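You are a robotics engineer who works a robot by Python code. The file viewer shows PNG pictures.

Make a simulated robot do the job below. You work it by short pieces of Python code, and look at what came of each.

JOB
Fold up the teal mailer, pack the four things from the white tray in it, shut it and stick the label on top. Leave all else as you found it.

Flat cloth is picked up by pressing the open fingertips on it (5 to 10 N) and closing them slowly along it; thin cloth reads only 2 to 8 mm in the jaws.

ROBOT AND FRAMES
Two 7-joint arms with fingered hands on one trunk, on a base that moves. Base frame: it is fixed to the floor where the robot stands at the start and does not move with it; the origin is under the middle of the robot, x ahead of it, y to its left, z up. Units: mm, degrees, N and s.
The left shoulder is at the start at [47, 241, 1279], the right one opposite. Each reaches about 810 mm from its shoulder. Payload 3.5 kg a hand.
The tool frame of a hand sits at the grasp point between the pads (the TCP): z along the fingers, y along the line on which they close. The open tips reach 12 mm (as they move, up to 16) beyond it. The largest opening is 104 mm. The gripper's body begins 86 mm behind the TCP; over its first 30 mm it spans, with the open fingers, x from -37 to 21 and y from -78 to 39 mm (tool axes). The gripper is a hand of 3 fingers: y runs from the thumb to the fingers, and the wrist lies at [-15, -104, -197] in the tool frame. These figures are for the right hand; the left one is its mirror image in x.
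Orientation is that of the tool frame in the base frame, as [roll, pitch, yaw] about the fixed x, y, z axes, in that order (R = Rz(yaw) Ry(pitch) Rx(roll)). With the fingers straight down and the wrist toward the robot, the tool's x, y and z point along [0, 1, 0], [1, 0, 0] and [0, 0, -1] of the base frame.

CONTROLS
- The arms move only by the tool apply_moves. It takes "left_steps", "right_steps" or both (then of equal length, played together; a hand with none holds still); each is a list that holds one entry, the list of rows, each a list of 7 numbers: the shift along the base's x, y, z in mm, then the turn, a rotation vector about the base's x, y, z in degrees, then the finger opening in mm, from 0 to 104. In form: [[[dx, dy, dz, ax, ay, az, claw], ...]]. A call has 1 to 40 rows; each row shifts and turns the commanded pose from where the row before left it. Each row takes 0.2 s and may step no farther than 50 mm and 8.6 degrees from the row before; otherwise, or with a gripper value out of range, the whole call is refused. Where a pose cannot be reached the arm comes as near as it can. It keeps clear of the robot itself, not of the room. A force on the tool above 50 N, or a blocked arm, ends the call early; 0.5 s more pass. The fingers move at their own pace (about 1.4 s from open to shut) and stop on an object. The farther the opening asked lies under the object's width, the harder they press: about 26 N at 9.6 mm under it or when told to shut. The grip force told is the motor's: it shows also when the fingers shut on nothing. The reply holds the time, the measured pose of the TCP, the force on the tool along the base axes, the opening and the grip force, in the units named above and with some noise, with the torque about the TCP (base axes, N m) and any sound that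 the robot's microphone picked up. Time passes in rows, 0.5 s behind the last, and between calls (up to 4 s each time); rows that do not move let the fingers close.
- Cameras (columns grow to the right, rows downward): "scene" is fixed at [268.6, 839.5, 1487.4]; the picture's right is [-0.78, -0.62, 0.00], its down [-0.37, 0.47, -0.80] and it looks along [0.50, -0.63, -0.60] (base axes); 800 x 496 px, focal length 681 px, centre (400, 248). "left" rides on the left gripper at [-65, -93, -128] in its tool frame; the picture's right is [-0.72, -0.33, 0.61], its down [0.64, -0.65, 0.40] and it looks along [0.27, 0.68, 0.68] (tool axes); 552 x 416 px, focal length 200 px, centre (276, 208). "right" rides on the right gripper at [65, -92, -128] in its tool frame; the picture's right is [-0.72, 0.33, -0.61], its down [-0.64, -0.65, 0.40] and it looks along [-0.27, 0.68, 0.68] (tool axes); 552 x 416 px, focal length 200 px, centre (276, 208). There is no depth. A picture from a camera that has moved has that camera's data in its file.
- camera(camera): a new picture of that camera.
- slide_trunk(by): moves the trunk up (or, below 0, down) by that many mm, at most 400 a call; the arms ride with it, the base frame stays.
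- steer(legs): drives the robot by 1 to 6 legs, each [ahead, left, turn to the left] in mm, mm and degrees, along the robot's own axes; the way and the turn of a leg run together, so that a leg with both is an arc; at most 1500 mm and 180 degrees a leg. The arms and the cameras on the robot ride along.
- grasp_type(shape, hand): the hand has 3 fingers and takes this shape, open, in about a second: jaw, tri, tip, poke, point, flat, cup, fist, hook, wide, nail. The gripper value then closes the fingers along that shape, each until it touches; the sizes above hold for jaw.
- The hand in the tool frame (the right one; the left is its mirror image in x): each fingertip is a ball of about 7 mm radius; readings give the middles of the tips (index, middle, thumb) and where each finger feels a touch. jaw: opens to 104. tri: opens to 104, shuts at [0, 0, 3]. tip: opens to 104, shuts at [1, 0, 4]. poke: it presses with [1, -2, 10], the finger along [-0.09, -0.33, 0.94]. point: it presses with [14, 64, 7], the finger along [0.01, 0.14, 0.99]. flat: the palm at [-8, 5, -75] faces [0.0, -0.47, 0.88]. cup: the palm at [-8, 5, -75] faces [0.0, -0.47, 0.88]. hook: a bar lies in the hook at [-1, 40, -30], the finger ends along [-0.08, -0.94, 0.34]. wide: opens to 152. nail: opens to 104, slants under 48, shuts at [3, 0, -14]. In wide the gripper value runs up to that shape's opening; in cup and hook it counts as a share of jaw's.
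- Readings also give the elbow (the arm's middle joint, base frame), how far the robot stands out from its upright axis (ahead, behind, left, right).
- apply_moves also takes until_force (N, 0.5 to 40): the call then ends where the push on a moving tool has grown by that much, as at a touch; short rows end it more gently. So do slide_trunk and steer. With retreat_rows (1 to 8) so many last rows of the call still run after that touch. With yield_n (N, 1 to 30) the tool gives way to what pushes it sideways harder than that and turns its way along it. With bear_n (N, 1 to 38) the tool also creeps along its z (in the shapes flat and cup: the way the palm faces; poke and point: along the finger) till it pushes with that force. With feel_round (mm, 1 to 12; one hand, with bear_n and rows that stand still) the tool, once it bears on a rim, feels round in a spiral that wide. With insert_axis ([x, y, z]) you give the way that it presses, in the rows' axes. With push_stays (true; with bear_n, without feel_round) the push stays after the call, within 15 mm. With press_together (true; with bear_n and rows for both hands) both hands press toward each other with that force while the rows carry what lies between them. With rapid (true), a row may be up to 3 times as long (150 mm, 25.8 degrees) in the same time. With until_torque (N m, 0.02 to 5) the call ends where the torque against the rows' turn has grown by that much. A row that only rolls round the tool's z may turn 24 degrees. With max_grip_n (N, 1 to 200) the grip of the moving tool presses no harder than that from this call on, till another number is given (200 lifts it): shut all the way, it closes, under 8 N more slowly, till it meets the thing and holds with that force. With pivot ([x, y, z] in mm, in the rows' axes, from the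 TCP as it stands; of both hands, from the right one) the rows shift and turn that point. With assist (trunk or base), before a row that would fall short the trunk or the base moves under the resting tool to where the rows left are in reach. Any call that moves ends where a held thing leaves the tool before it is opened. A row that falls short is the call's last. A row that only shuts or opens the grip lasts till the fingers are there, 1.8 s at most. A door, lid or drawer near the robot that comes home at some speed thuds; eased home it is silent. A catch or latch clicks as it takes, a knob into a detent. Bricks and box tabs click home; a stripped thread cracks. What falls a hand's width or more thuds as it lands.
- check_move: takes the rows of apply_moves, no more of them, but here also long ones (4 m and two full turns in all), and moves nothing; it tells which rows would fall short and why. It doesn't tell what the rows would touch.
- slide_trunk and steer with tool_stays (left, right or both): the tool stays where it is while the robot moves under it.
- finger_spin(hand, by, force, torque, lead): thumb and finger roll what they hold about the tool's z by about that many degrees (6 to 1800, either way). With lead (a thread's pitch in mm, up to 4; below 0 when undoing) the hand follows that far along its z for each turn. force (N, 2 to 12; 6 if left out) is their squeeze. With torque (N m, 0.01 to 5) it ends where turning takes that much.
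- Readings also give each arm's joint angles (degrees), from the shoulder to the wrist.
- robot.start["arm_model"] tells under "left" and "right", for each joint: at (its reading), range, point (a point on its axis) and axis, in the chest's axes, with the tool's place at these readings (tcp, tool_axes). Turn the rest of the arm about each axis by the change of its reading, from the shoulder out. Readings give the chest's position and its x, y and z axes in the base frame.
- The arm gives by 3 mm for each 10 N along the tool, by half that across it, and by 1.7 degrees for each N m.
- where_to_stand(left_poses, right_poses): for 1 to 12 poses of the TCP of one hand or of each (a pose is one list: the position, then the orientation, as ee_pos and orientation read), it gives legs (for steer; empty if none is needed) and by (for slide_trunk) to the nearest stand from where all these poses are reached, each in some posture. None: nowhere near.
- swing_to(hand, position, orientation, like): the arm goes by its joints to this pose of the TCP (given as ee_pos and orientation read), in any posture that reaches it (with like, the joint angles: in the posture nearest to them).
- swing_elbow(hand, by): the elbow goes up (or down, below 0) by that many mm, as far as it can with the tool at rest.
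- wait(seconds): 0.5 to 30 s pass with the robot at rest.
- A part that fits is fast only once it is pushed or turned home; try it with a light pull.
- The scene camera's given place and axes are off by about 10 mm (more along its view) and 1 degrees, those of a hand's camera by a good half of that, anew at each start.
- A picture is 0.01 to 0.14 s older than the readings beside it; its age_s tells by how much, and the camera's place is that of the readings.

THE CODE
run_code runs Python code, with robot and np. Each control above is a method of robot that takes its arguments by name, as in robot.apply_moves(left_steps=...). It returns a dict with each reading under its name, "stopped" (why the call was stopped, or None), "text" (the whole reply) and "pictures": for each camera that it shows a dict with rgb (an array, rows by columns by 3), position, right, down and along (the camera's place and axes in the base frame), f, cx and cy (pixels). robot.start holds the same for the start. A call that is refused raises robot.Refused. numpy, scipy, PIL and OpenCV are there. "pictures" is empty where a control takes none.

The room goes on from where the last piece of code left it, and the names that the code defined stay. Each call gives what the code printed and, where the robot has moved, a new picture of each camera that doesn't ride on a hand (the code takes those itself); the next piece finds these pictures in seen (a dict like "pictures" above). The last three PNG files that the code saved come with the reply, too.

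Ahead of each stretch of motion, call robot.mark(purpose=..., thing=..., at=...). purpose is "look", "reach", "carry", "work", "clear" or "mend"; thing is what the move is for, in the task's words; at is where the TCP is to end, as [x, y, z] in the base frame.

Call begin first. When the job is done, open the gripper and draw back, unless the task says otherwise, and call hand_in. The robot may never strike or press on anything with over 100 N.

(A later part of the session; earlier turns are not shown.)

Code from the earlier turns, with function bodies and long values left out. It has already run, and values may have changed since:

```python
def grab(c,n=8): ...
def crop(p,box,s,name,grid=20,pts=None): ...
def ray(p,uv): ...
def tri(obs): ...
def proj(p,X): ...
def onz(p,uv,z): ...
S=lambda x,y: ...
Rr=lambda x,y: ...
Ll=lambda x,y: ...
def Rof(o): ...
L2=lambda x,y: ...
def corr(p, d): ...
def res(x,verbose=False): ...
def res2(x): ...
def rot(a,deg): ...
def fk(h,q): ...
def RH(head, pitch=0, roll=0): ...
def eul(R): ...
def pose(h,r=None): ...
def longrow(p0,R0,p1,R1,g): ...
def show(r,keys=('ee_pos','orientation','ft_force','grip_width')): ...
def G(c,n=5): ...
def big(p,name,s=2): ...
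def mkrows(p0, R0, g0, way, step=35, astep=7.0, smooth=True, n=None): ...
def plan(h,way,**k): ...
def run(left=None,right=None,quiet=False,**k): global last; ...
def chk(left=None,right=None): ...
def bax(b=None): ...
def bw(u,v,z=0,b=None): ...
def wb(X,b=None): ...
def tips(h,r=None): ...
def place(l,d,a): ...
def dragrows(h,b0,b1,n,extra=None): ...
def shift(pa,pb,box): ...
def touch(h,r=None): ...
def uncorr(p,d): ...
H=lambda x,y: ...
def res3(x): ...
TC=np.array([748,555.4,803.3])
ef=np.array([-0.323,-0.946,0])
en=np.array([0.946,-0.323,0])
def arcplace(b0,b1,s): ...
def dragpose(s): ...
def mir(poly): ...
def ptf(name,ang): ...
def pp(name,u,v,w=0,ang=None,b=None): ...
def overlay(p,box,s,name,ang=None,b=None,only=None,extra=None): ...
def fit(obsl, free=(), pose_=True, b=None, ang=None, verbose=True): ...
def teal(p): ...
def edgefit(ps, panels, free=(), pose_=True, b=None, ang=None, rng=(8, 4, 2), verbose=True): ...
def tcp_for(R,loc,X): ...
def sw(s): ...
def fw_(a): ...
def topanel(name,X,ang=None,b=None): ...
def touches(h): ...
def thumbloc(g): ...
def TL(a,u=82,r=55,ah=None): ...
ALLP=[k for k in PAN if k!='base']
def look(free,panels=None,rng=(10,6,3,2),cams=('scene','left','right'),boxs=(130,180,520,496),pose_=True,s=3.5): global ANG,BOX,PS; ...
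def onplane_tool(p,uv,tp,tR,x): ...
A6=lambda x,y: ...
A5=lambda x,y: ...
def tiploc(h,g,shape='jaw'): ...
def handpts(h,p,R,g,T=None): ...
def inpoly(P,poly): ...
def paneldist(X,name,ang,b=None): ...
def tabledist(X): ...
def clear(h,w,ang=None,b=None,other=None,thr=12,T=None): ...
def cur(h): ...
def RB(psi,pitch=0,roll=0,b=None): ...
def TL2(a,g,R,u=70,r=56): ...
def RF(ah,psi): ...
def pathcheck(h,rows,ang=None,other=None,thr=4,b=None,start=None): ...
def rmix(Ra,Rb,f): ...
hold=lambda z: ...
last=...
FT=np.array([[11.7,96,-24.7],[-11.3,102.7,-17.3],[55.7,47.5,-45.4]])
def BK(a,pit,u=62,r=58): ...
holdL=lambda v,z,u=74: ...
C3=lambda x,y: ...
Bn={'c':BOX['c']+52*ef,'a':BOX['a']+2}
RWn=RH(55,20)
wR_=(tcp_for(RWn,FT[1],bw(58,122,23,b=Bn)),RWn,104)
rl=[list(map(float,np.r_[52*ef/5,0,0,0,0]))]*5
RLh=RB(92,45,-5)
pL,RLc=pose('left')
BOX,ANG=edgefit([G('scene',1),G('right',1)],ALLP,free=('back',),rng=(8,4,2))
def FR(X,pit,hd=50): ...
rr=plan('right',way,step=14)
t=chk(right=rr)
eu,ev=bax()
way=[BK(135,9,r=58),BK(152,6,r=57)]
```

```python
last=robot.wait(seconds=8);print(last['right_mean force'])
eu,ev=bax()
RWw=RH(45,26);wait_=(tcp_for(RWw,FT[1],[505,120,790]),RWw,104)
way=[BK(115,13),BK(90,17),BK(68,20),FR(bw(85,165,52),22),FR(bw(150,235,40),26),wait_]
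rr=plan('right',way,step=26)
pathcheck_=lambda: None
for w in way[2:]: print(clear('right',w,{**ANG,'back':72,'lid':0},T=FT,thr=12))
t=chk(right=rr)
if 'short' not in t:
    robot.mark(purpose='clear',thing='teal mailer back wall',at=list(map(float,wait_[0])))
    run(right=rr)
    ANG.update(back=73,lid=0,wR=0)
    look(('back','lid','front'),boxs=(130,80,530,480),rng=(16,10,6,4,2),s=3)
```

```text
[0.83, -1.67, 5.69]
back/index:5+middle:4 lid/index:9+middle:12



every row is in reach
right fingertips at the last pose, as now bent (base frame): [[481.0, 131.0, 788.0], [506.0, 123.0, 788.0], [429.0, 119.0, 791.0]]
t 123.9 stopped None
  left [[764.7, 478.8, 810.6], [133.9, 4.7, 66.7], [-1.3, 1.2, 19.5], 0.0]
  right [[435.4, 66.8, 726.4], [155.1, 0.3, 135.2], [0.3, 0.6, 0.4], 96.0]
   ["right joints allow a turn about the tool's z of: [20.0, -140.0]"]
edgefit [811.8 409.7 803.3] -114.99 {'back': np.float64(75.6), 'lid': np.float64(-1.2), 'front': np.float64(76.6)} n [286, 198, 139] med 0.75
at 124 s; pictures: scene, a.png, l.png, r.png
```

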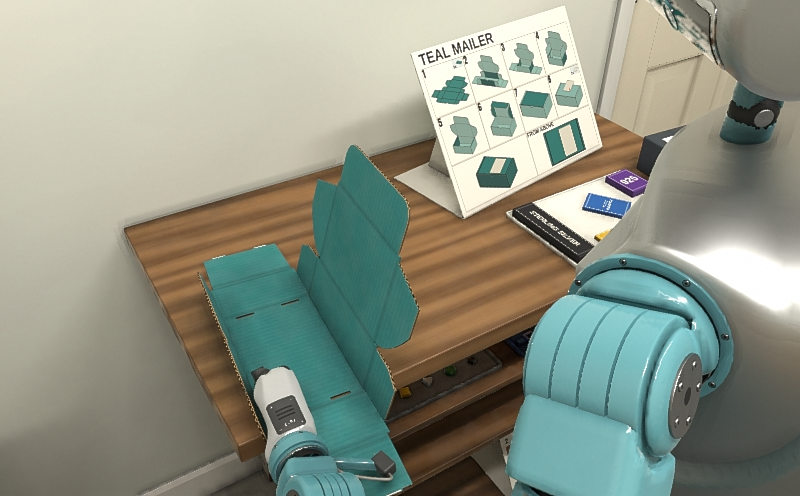

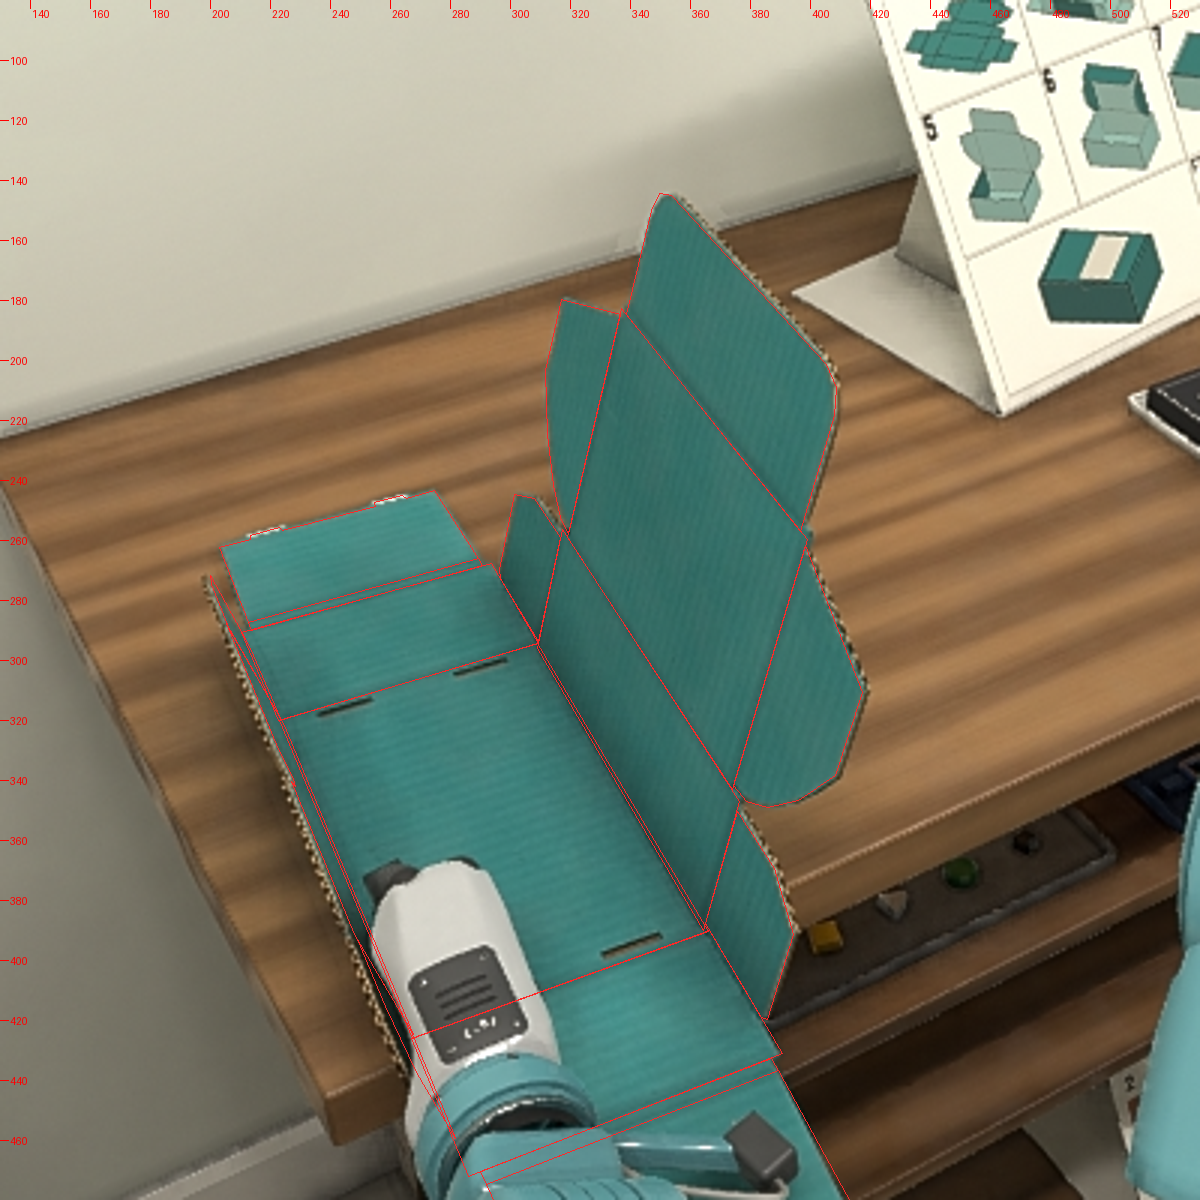

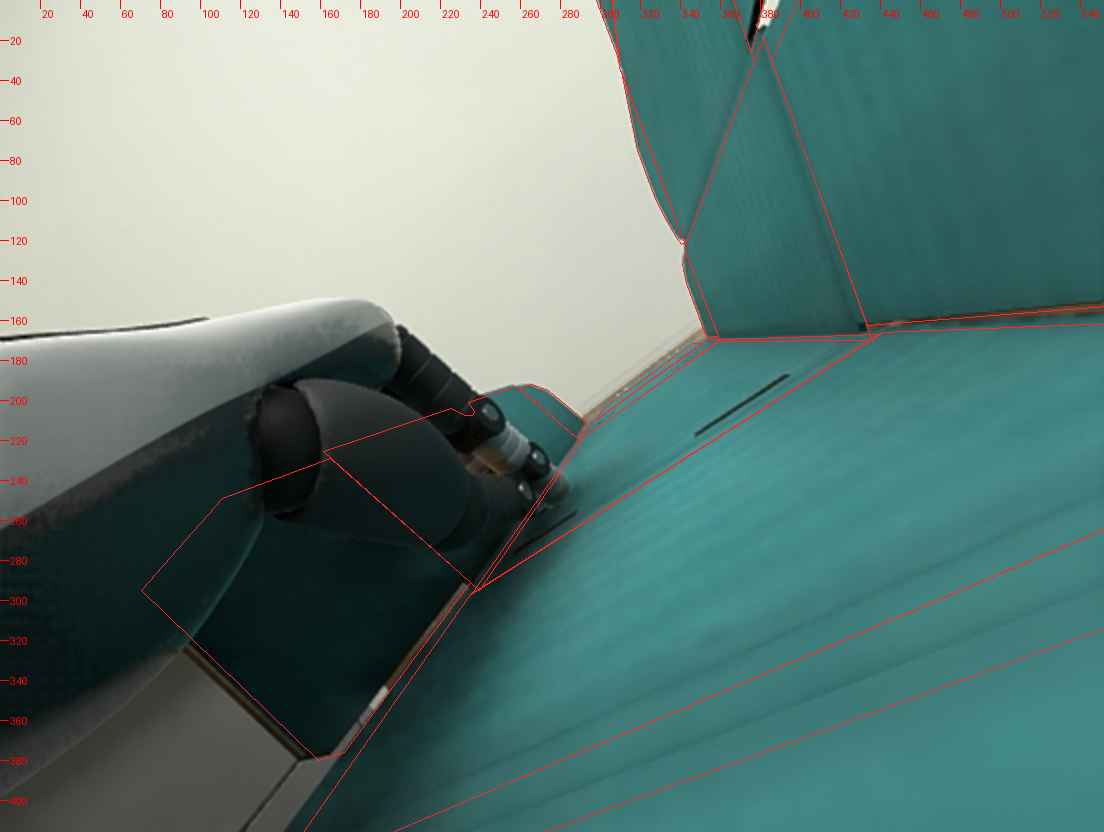

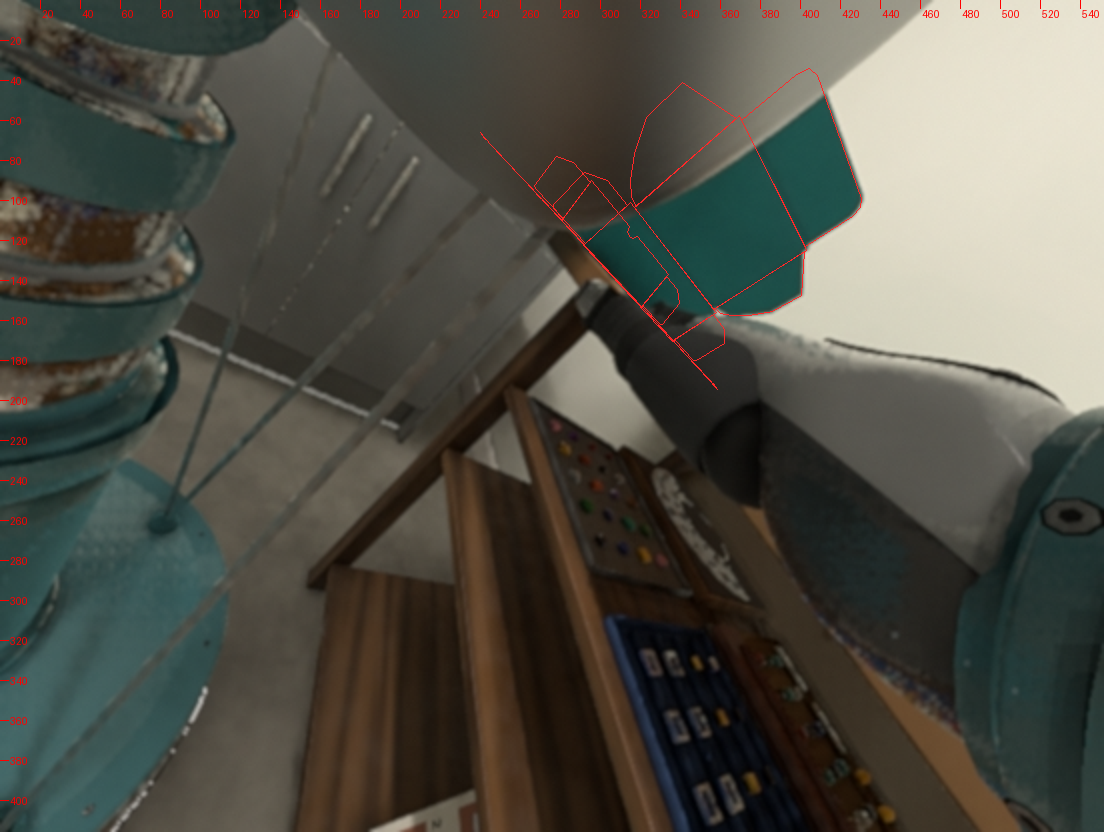

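```python
eu,ev=bax();ANG.update(lid=0,front=76,back=75)
RPn=RB(0,14);gp=pp('front',42,-67-50,-1.25)-3*RPn[:,2]
pL,RLc=pose('left')
run_l=plan('left',[(pL+[0,0,45]+8*ev,RLc,0)],step=25)
way=[(pL+[0,0,45]+8*ev,RLc,0),(bw(70,-55,105),rmix(RLc,RPn,0.35),20),(bw(48,-86,112),rmix(RLc,RPn,0.9),44),(gp-38*RPn[:,2],RPn,44)]
rl=plan('left',way,step=28)
pathcheck('left',rl,thr=3)
BC=place(225,105,-49)
t=chk(left=rl+mkrows(*way[-1],[(gp,RPn,44),(bw(*wb(gp),b=BC),RB(0,14,b=BC),0)]))
if 'short' not in t:
    robot.mark(purpose='reach',thing='teal mailer',at=list(map(float,gp)))
    run(left=rl,quiet=True)
    run(left=plan('left',[(gp,RPn,30)],step=16),quiet=True)
    run(left=[[0]*7],max_grip_n=20);print(touch('left'),last['left_grip_force'])
    look(('front','back'),boxs=(130,80,530,480),rng=(8,4,2),s=3)
```

```text
every row is in reach
left fingertips at the last pose, as now bent (base frame): [[685.0, 337.0, 837.0], [705.0, 343.0, 836.0], [694.0, 341.0, 841.0]]
t 130.4 stopped None
  left [[806.8, 498.3, 852.3], [166.1, 0.0, -25.2], [-0.4, 0.2, 0.8], 0.0]
  right [[435.6, 67.9, 726.3], [155.2, 0.3, 135.3], [0.1, 0.4, 0.0], 96.0]
   ["left joints allow a turn about the tool's z of: [40.0, -80.0]"]
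[[-7.1, 0.6, 5.2], [11.7, 0.6, 3.4], [-0.5, -4.1, 3.0]] 20.6
edgefit [812.7 409.1 803.3] -115.33 {'front': np.float64(74.9), 'back': np.float64(74.3)} n [193, 311, 141] med 0.74
at 131 s; pictures: scene, a.png, l.png, r.png
```

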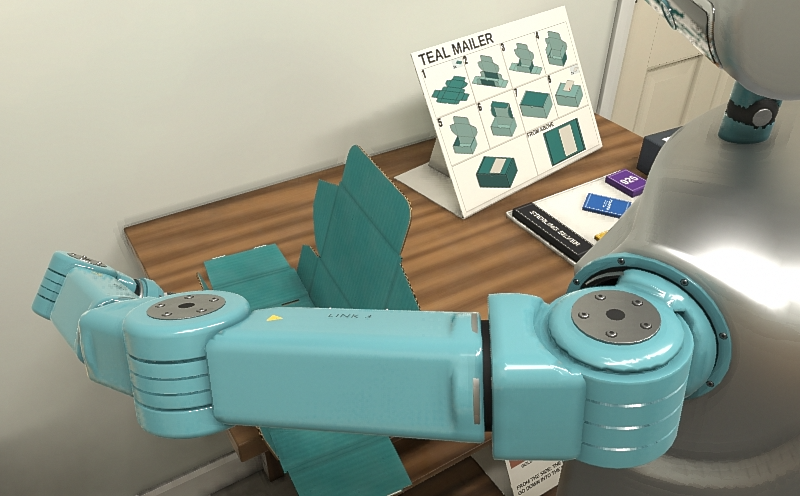

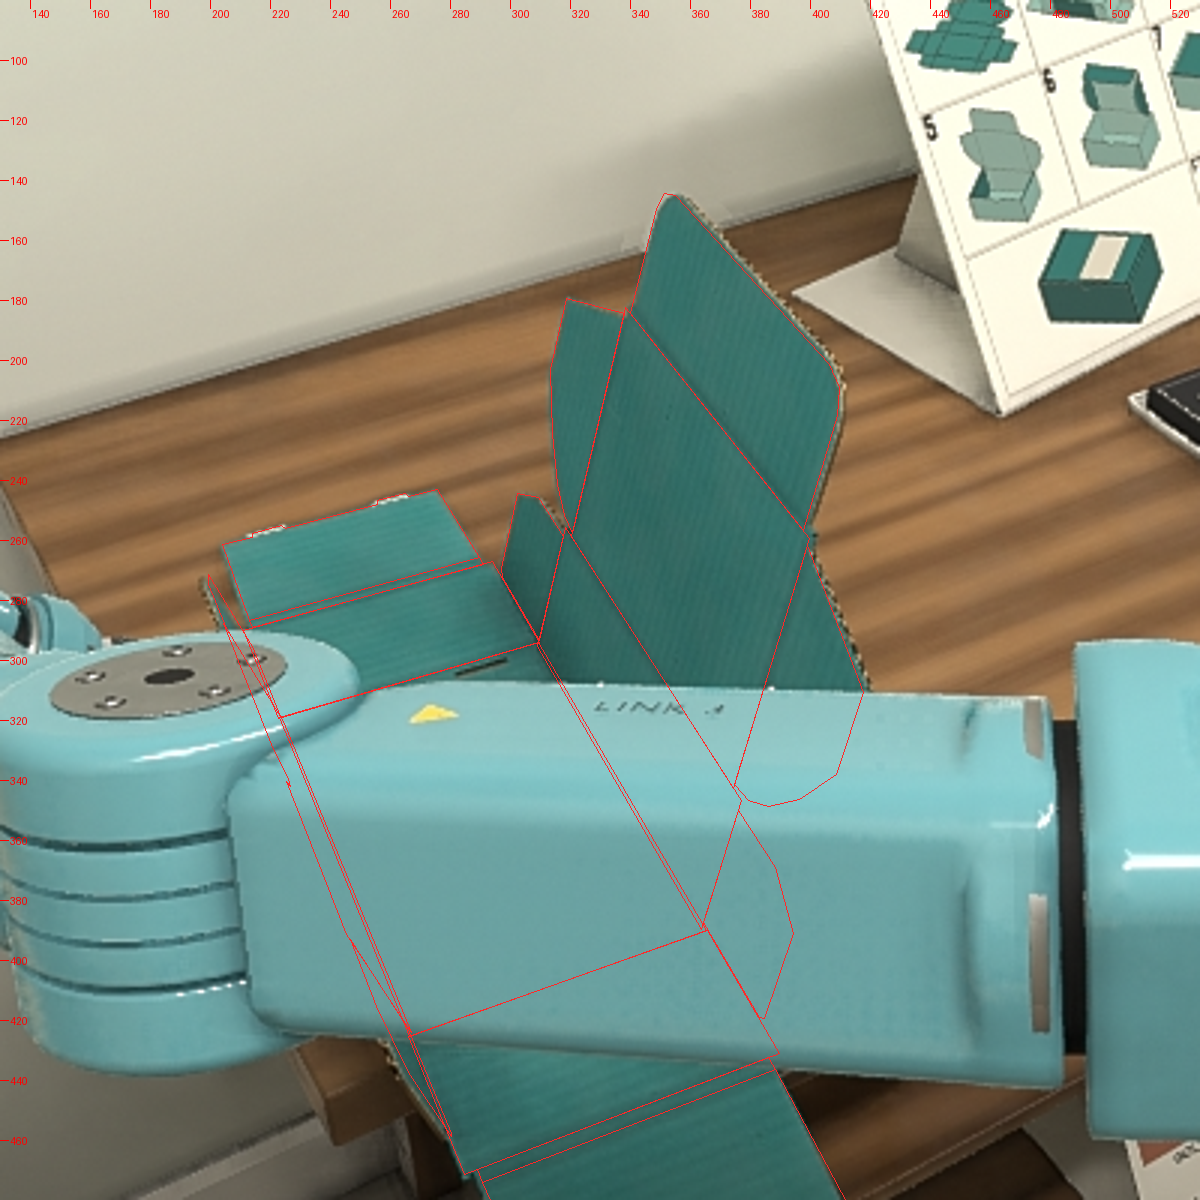

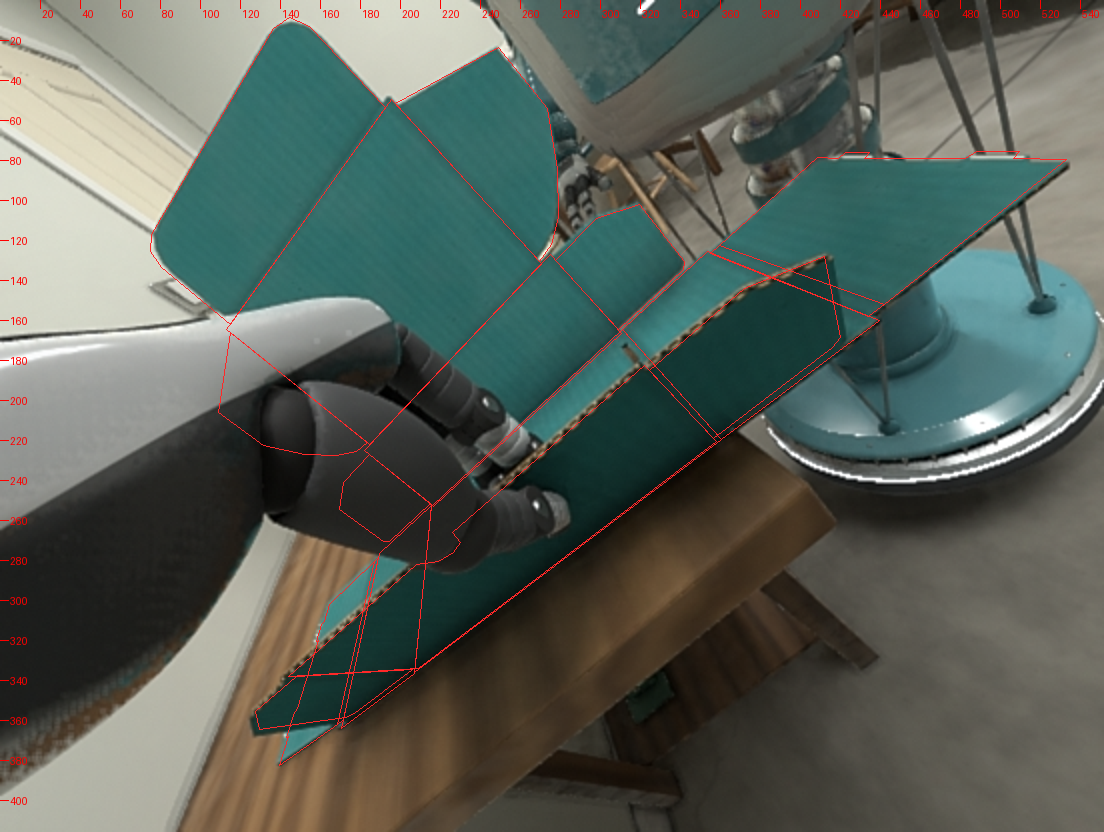

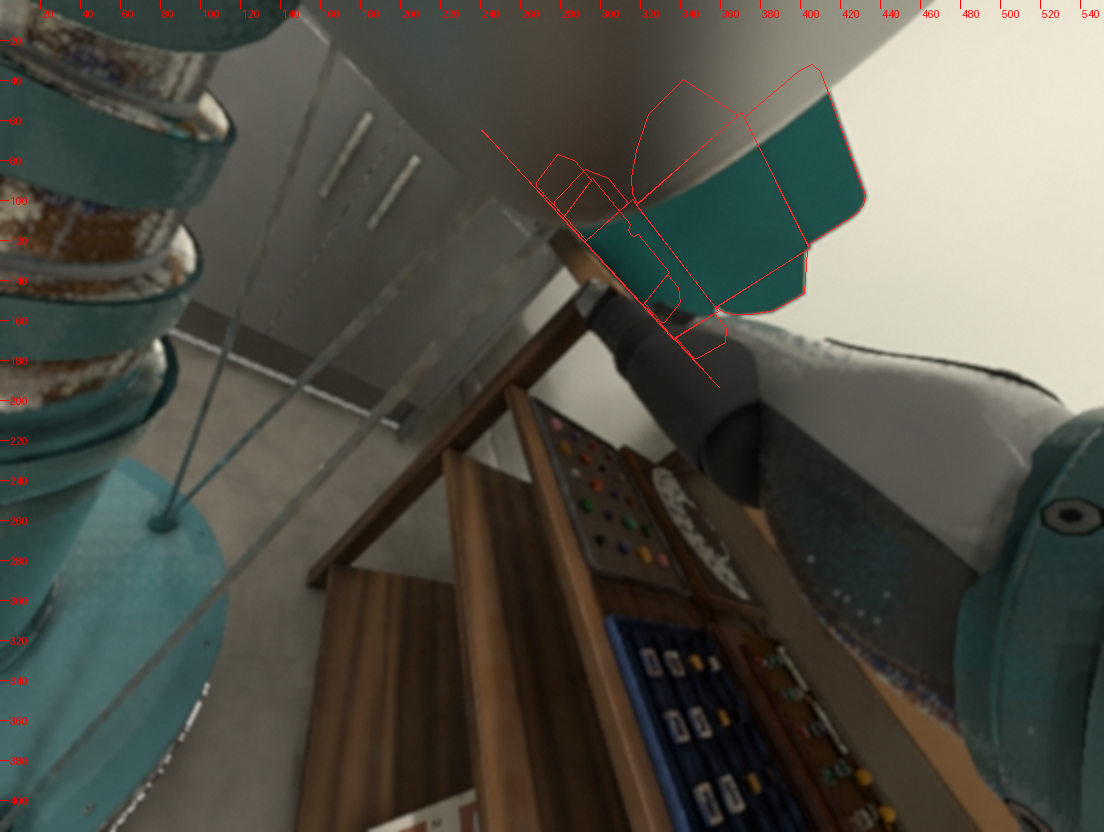

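```python
rl=dragrows('left',BOX,BC,16)
robot.mark(purpose='carry',thing='teal mailer',at=list(map(float,bw(*wb(pose('left')[0]),b=BC))))
t=chk(left=rl)
if 'short' not in t:
    run(left=rl);BOX=dict(BC)
    look(('front','back'),boxs=(170,80,570,480),rng=(20,12,8,4,2),s=3)
    print((BOX['c']-TC)@ef,(BOX['c']-TC)@en)
```

```text
every row is in reach
left fingertips at the last pose, as now bent (base frame): [[691.0, 331.0, 849.0], [703.0, 341.0, 851.0], [687.0, 343.0, 847.0]]
t 134.4 stopped None
  left [[692.2, 340.0, 853.0], [166.2, -0.3, 41.4], [-0.3, 1.9, 4.1], 0.0]
  right [[435.4, 68.0, 726.2], [155.2, 0.3, 135.3], [-0.1, 0.1, 0.3], 96.0]
   ["left joints allow a turn about the tool's z of: [320.0, -110.0]"]
edgefit [769.3 295.7 803.3] -58.8 {'front': np.float64(77.1), 'back': np.float64(71.2)} n [134, 288, 203] med 0.83
238.83214446028694 104.05423414213503
at 134 s; pictures: scene, a.png, l.png, r.png
```

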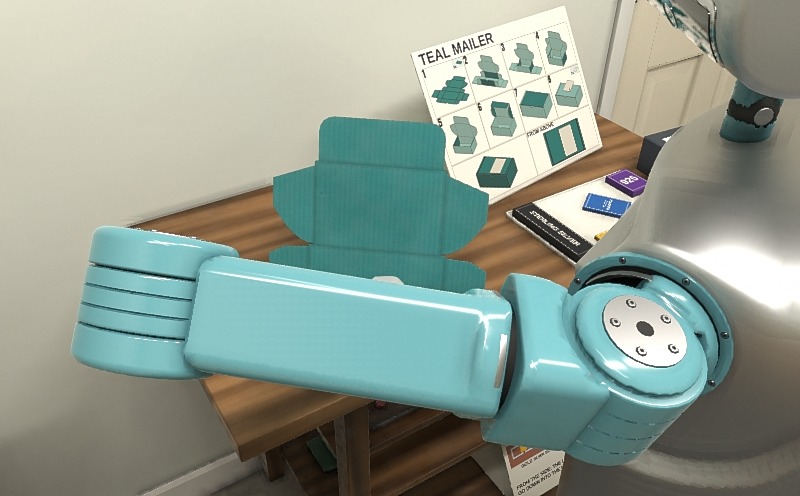

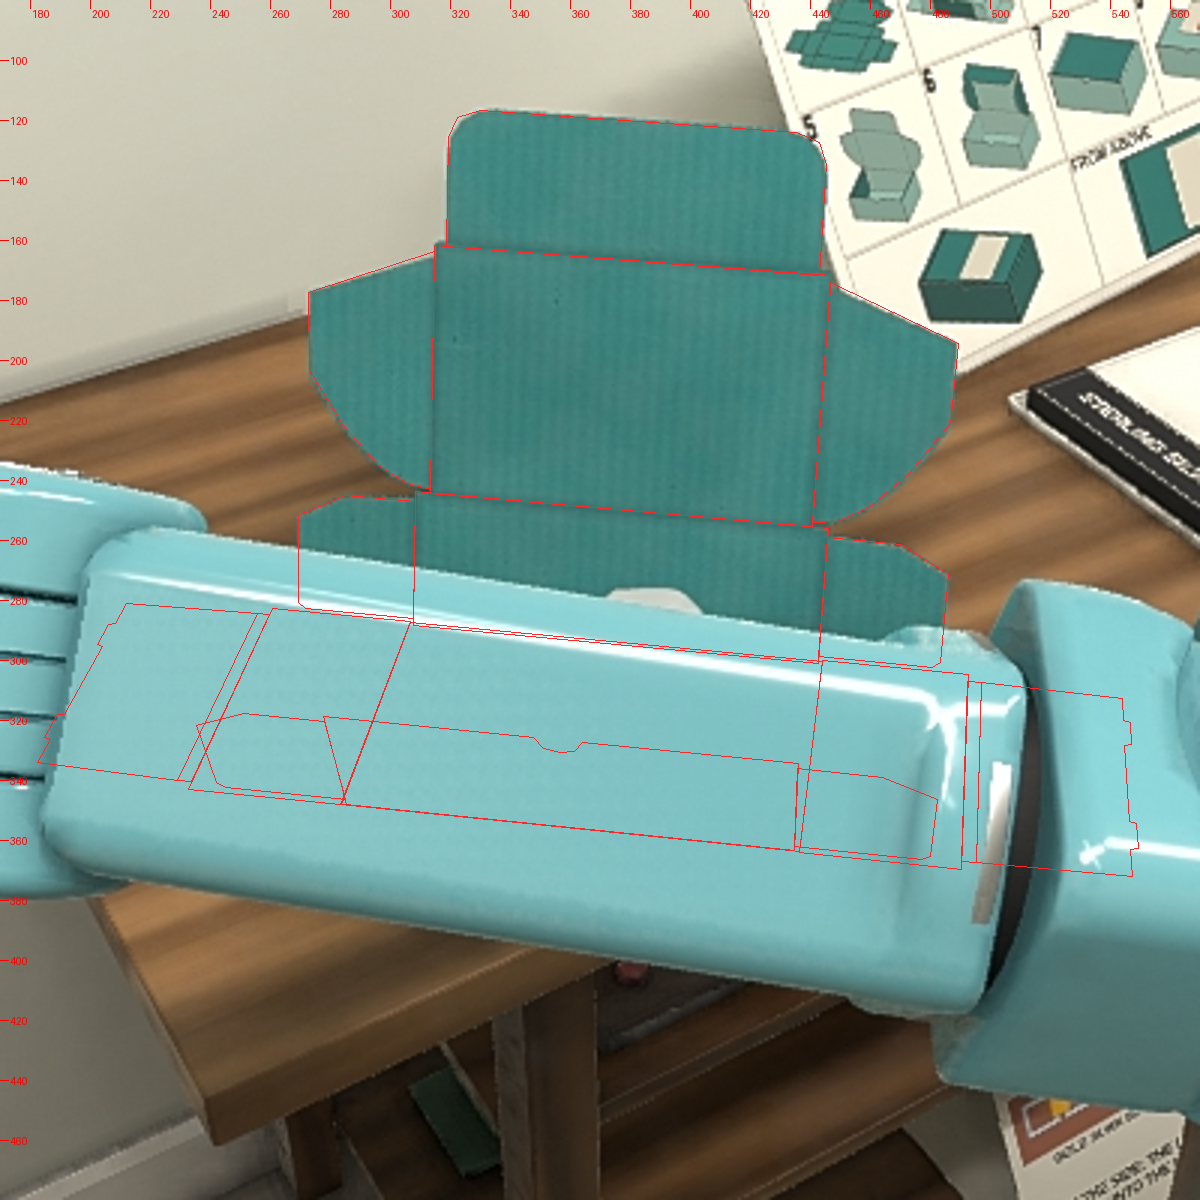

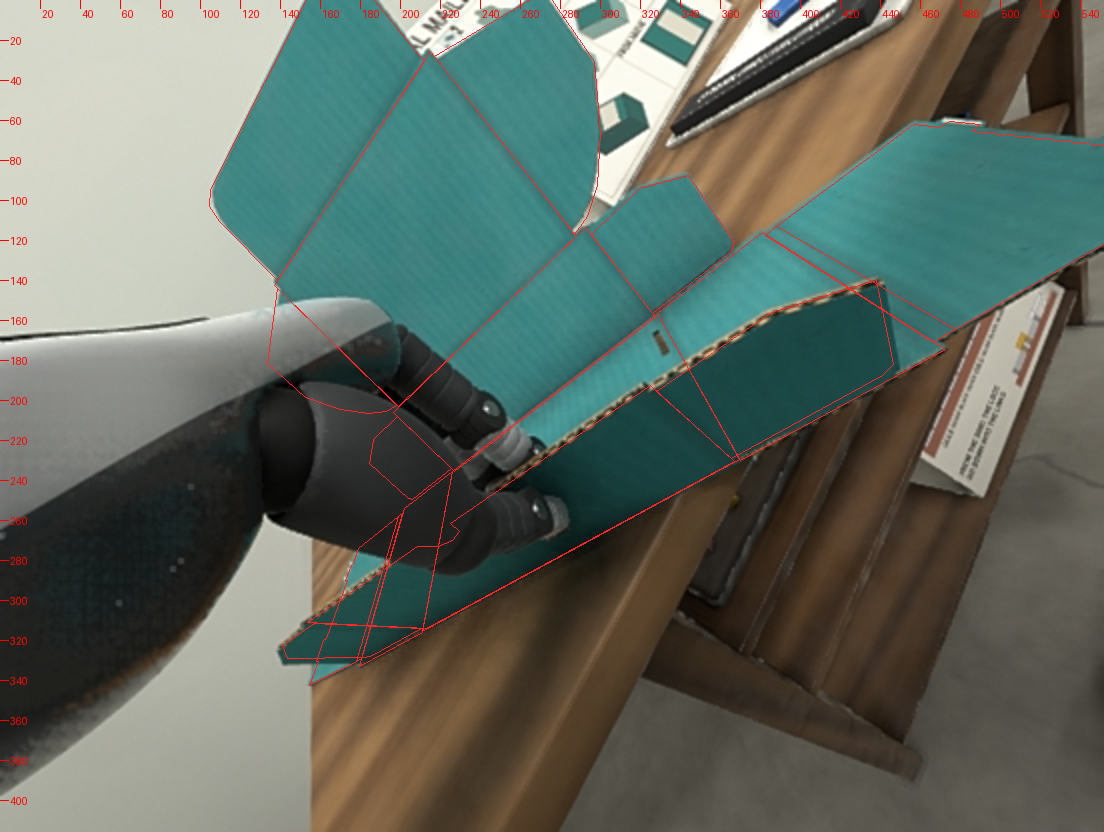

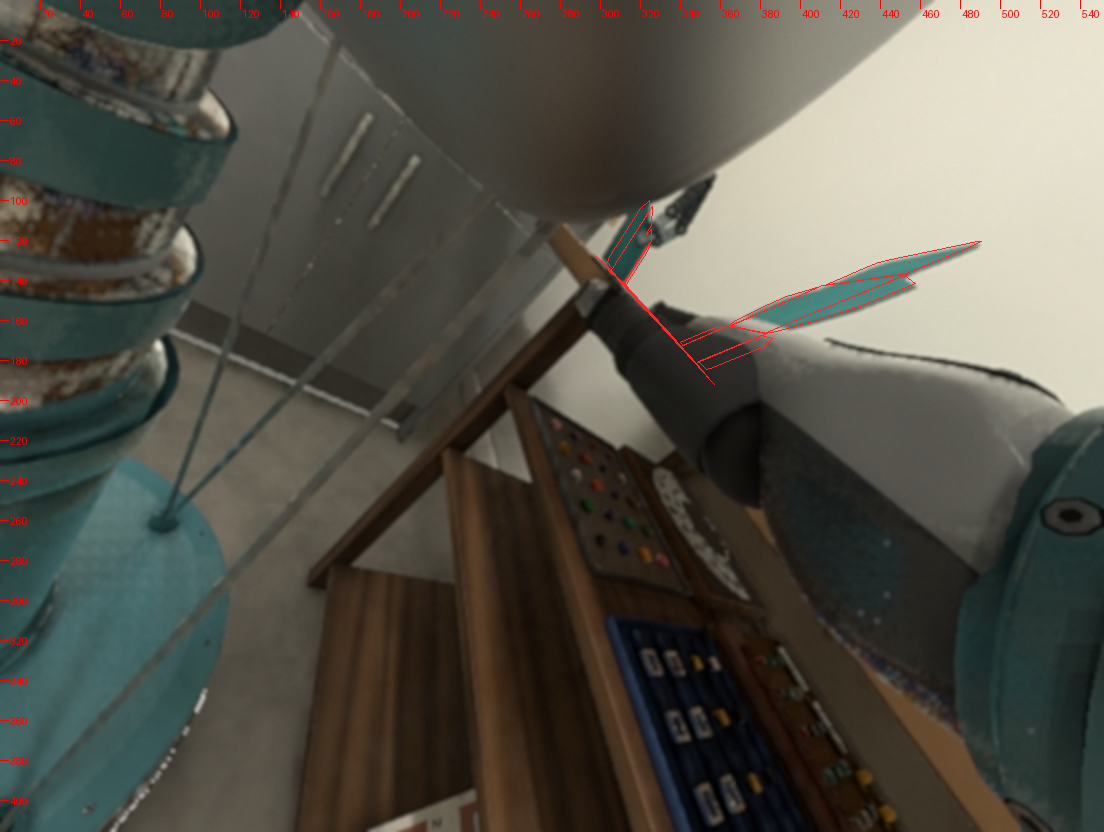

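```python
pL,RLc=pose('left')
robot.mark(purpose='clear',thing='teal mailer',at=list(map(float,pL-50*RLc[:,2])))
run(left=[[0,0,0,0,0,0,30]],quiet=True)
run(left=plan('left',[(pL-28*RLc[:,2],RLc,30),(pL-55*RLc[:,2]+[0,0,8],RLc,20)],step=25),quiet=True)
robot.mark(purpose='reach',thing='teal mailer right side wall',at=list(map(float,bw(135,28,12))))
last=robot.steer(legs=[[-58,0,-13]],tool_stays='both');show(last);print(last['robot x, y, heading'],last['chest position'],last['left_elbow'])
look(('front','back'),boxs=(170,80,570,480),rng=(12,8,4,2),s=3)
print((BOX['c']-TC)@ef,(BOX['c']-TC)@en)
```

```text
t 139.9 stopped None
  left [[684.3, 350.3, 913.5], [166.0, 0.2, 41.6], [0.6, 0.4, -0.9], 19.9]
  right [[438.6, 69.0, 725.4], [155.2, 0.3, 135.3], [-0.1, 0.4, -0.1], 96.0]
[218.1, 272.3, -12.9] [283.8, 259.4, 1149.9] [550.0, 712.5, 1213.2]
edgefit [769.  298.  803.3] -58.74 {'front': np.float64(75.5), 'back': np.float64(70.2)} n [135, 299, 228] med 0.74
236.73533622635972 102.99925240803995
at 140 s; pictures: scene, a.png, l.png, r.png
```

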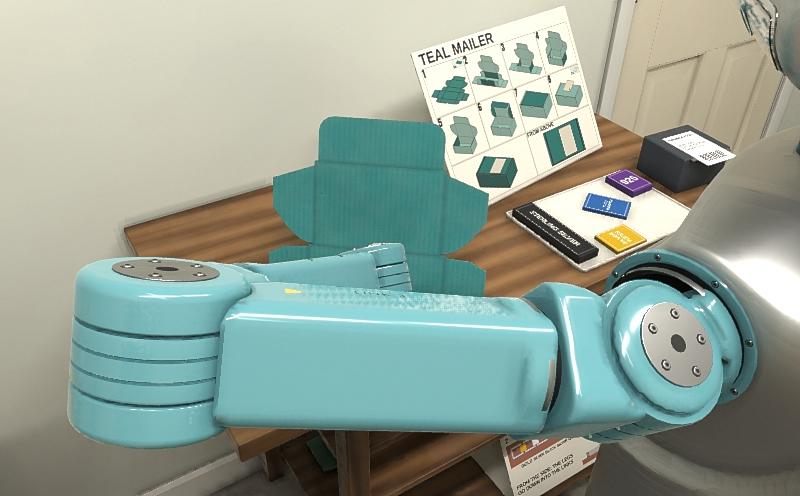

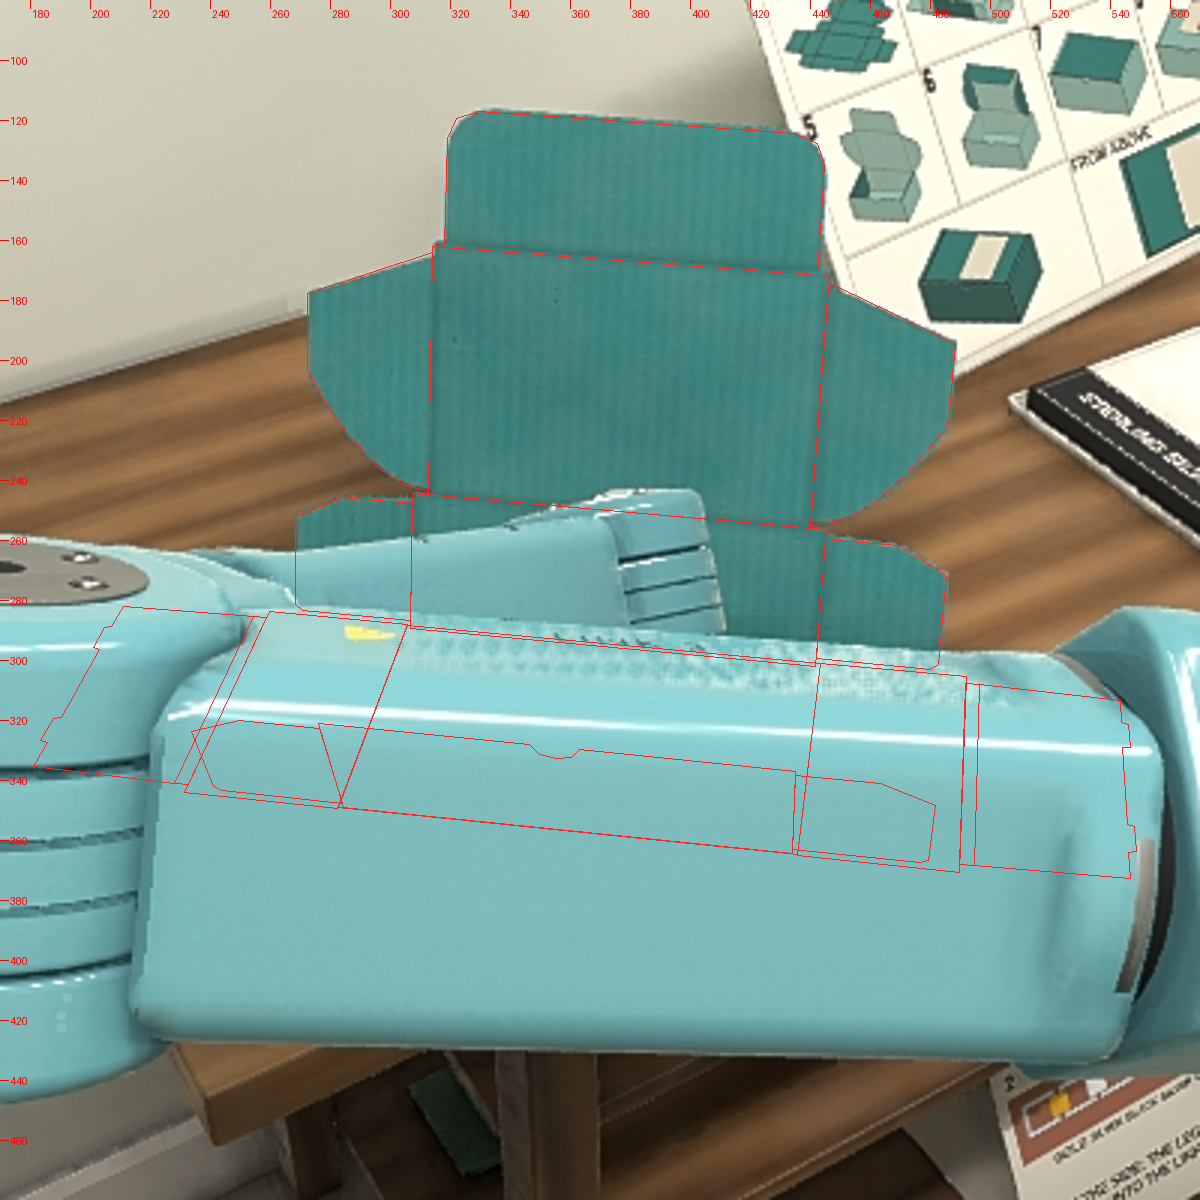

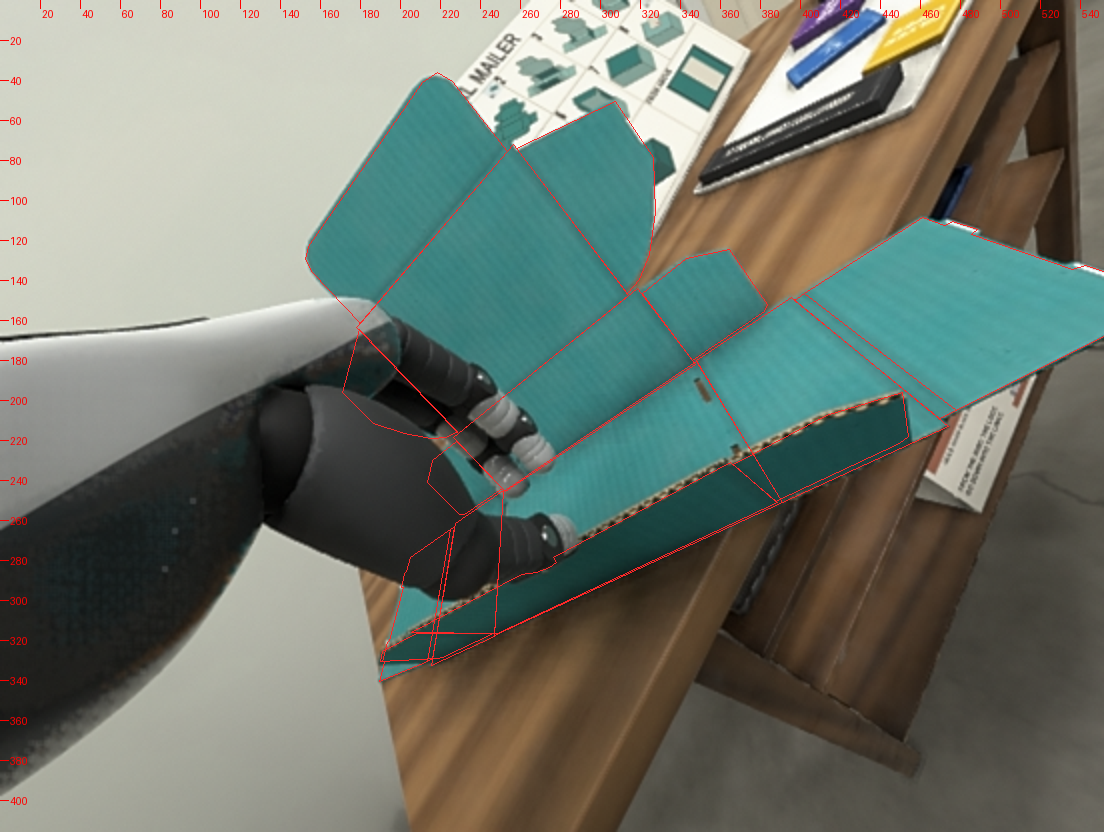

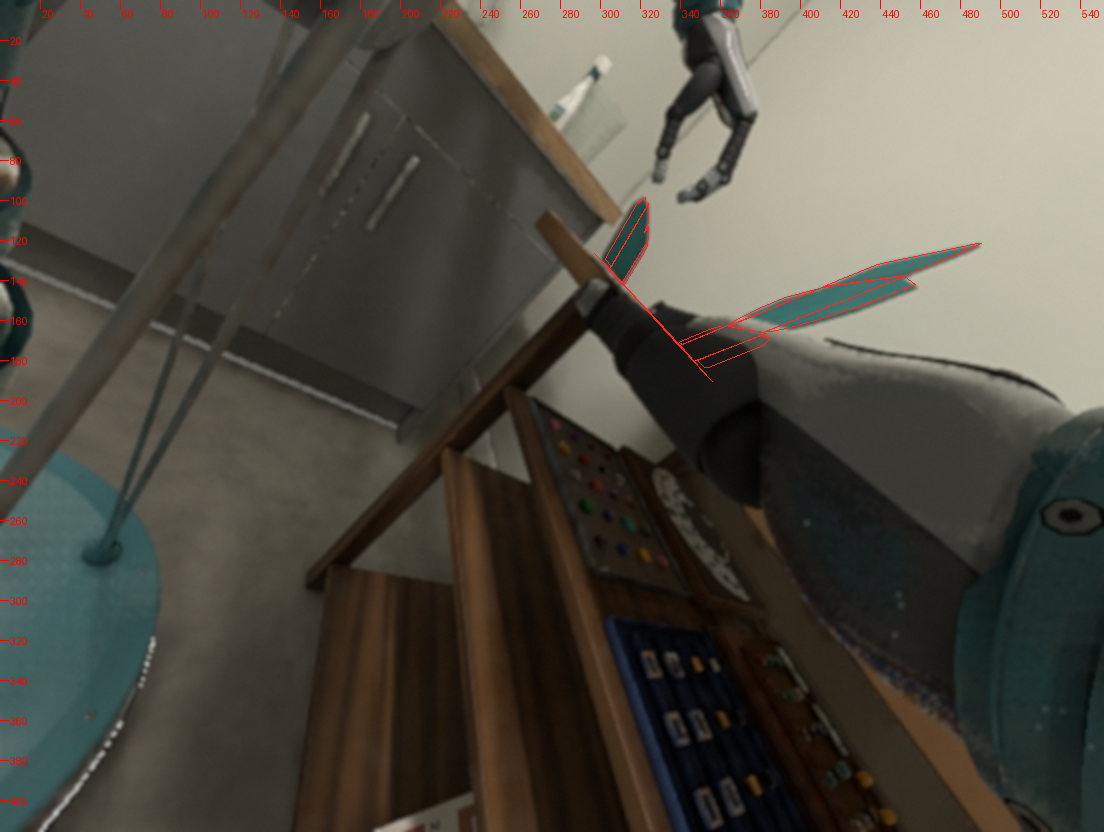

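```python
eu,ev=bax()
RS=RB(-55,24)
stop=lambda z:(tcp_for(RS,tiploc('left',0)[2],bw(130,22,z)),RS,0)
def rollang(g,side='R'): return {**ANG,'s'+side:g/2,'i'+side:g/2}
for g in (0,110,125,140): print(g,clear('left',stop(8),rollang(g),thr=12))
def FB(X,psi,pit,roll=0): R=RB(psi,pit,roll);return (tcp_for(R,FT[1],X),R,104)
def INN(g,pit,psi=100,v=-8,d=55): return FB(pp('iR',188+d,v,-9.5,ang=rollang(g)),psi,pit)
spec=[(FB(bw(275,-8,-24),100,26),0),(FB(bw(243,-8,-22),100,26),0),(INN(15,26),15),(INN(40,24),40),(INN(65,21),65),(INN(90,18),90),(INN(112,14),112),(INN(135,10),130)]
for w,g in spec: print(g,clear('right',w,rollang(g),T=FT,other=stop(8),thr=10))
pL,RLc=pose('left')
wl=[(bw(90,-40,105),rmix(RLc,RS,0.5),0),stop(60),stop(14)]
rl=plan('left',wl,step=30);pathcheck('left',rl)
rr=plan('right',[s[0] for s in spec[:2]],n=len(rl))
print(wb(tips('right')).round(0))
t=chk(left=rl,right=rr);t=chk(right=rr+mkrows(*spec[1][0],[s[0] for s in spec[2:]],step=14))
```

```text
0 oR/index:5+middle:4+thumb:1 table/index:8+middle:7+thumb:4
110 oR/index:5+middle:4+thumb:1 iR/index:10+indexP:8 table/index:8+middle:7+thumb:4
125 oR/index:5+middle:4+thumb:1 iR/index:-6+indexP:-9+middle:2+middleP:-0 table/index:8+middle:7+thumb:4
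140 oR/index:5+middle:4+thumb:1 iR/index:-8+indexP:2+middle:-8+middleP:-3 table/index:8+middle:7+thumb:4
0 
0 iR/index:3+middle:4
15 iR/index:-2+middle:-3
40 iR/index:5+middle:-0
65 iR/index:10+middle:0
90 iR/middle:-0
112 iR/middle:0
130 iR/index:8+middle:-5
[[330.  -6. -15.]
 [313.  12. -16.]
 [382. -23. -12.]]
every row is in reach
left fingertips at the last pose, as now bent (base frame): [[655.0, 194.0, 826.0], [671.0, 187.0, 826.0], [674.0, 221.0, 813.0]]
right fingertips at the last pose, as now bent (base frame): [[533.0, 190.0, 786.0], [556.0, 181.0, 785.0], [480.0, 181.0, 788.0]]
every row is in reach
right fingertips at the last pose, as now bent (base frame): [[613.0, 238.0, 860.0], [636.0, 229.0, 856.0], [561.0, 232.0, 875.0]]
at 140 s; pictures: scene
```

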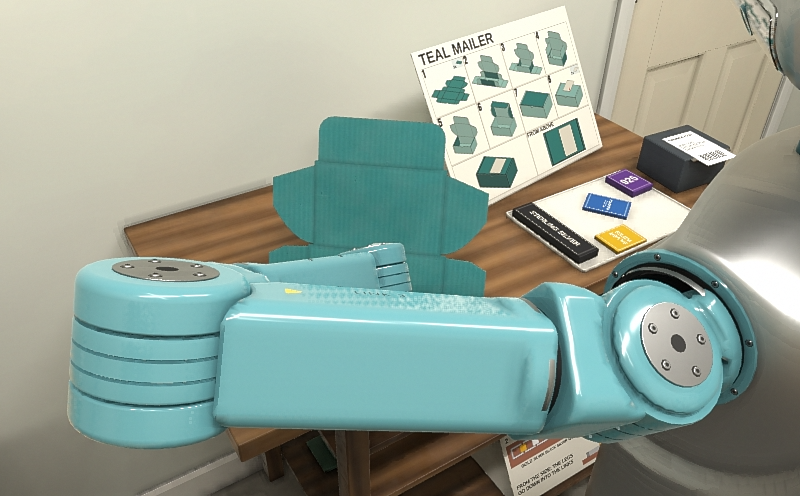

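```python
RS=RB(-58,27)
stop=lambda z:(tcp_for(RS,tiploc('left',0)[2],bw(122,20,z)),RS,0)
for g in (0,120,130): print(g,clear('left',stop(8),rollang(g),thr=8))
wl=[(bw(85,-40,105),rmix(RLc,RS,0.5),0),stop(60),stop(13)]
rl=plan('left',wl,step=30);pathcheck('left',rl)
rr=plan('right',[s[0] for s in spec[:2]],n=len(rl))
run(left=rl,right=rr,quiet=True)
run(left=[[0]*7]*4,bear_n=22,push_stays=True,insert_axis=[0,0,-1]);print(touch('left'),last['left_elbow'])
look(('front','back'),boxs=(170,80,570,480),rng=(8,4,2),s=3)
print(wb(tips('left')).round(0),wb(tips('right')).round(0))
```

```text
0 oR/index:6+middle:5+thumb:1 table/middle:8+thumb:4
120 oR/index:6+middle:5+thumb:1 iR/index:7+indexP:5 table/middle:8+thumb:4
130 oR/index:6+middle:5+thumb:1 iR/index:-4+indexP:-6+middle:3+middleP:3 table/middle:8+thumb:4
t 144.9 stopped None
  left [[675.4, 210.2, 812.0], [152.4, -0.1, -26.9], [0.8, 1.8, 18.7], 0.1]
  right [[483.7, 130.7, 721.0], [154.1, 0.0, 131.7], [0.2, 0.4, -0.1], 96.0]
   ["left joints allow a turn about the tool's z of: [260.0, -210.0]"]
[None, [8.2, 1.0, 5.8], None] [652.5, 548.3, 1114.8]
edgefit [768.4 297.3 803.3] -58.65 {'front': np.float64(73.9), 'back': np.float64(70.5)} n [225, 58, 180] med 0.57
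[[129.  18.   6.]
 [122.  37.   7.]
 [129.  29.  11.]] [[258. -31. -18.]
 [243. -12. -19.]
 [308. -51. -15.]]
at 145 s; pictures: scene, a.png, l.png, r.png
```

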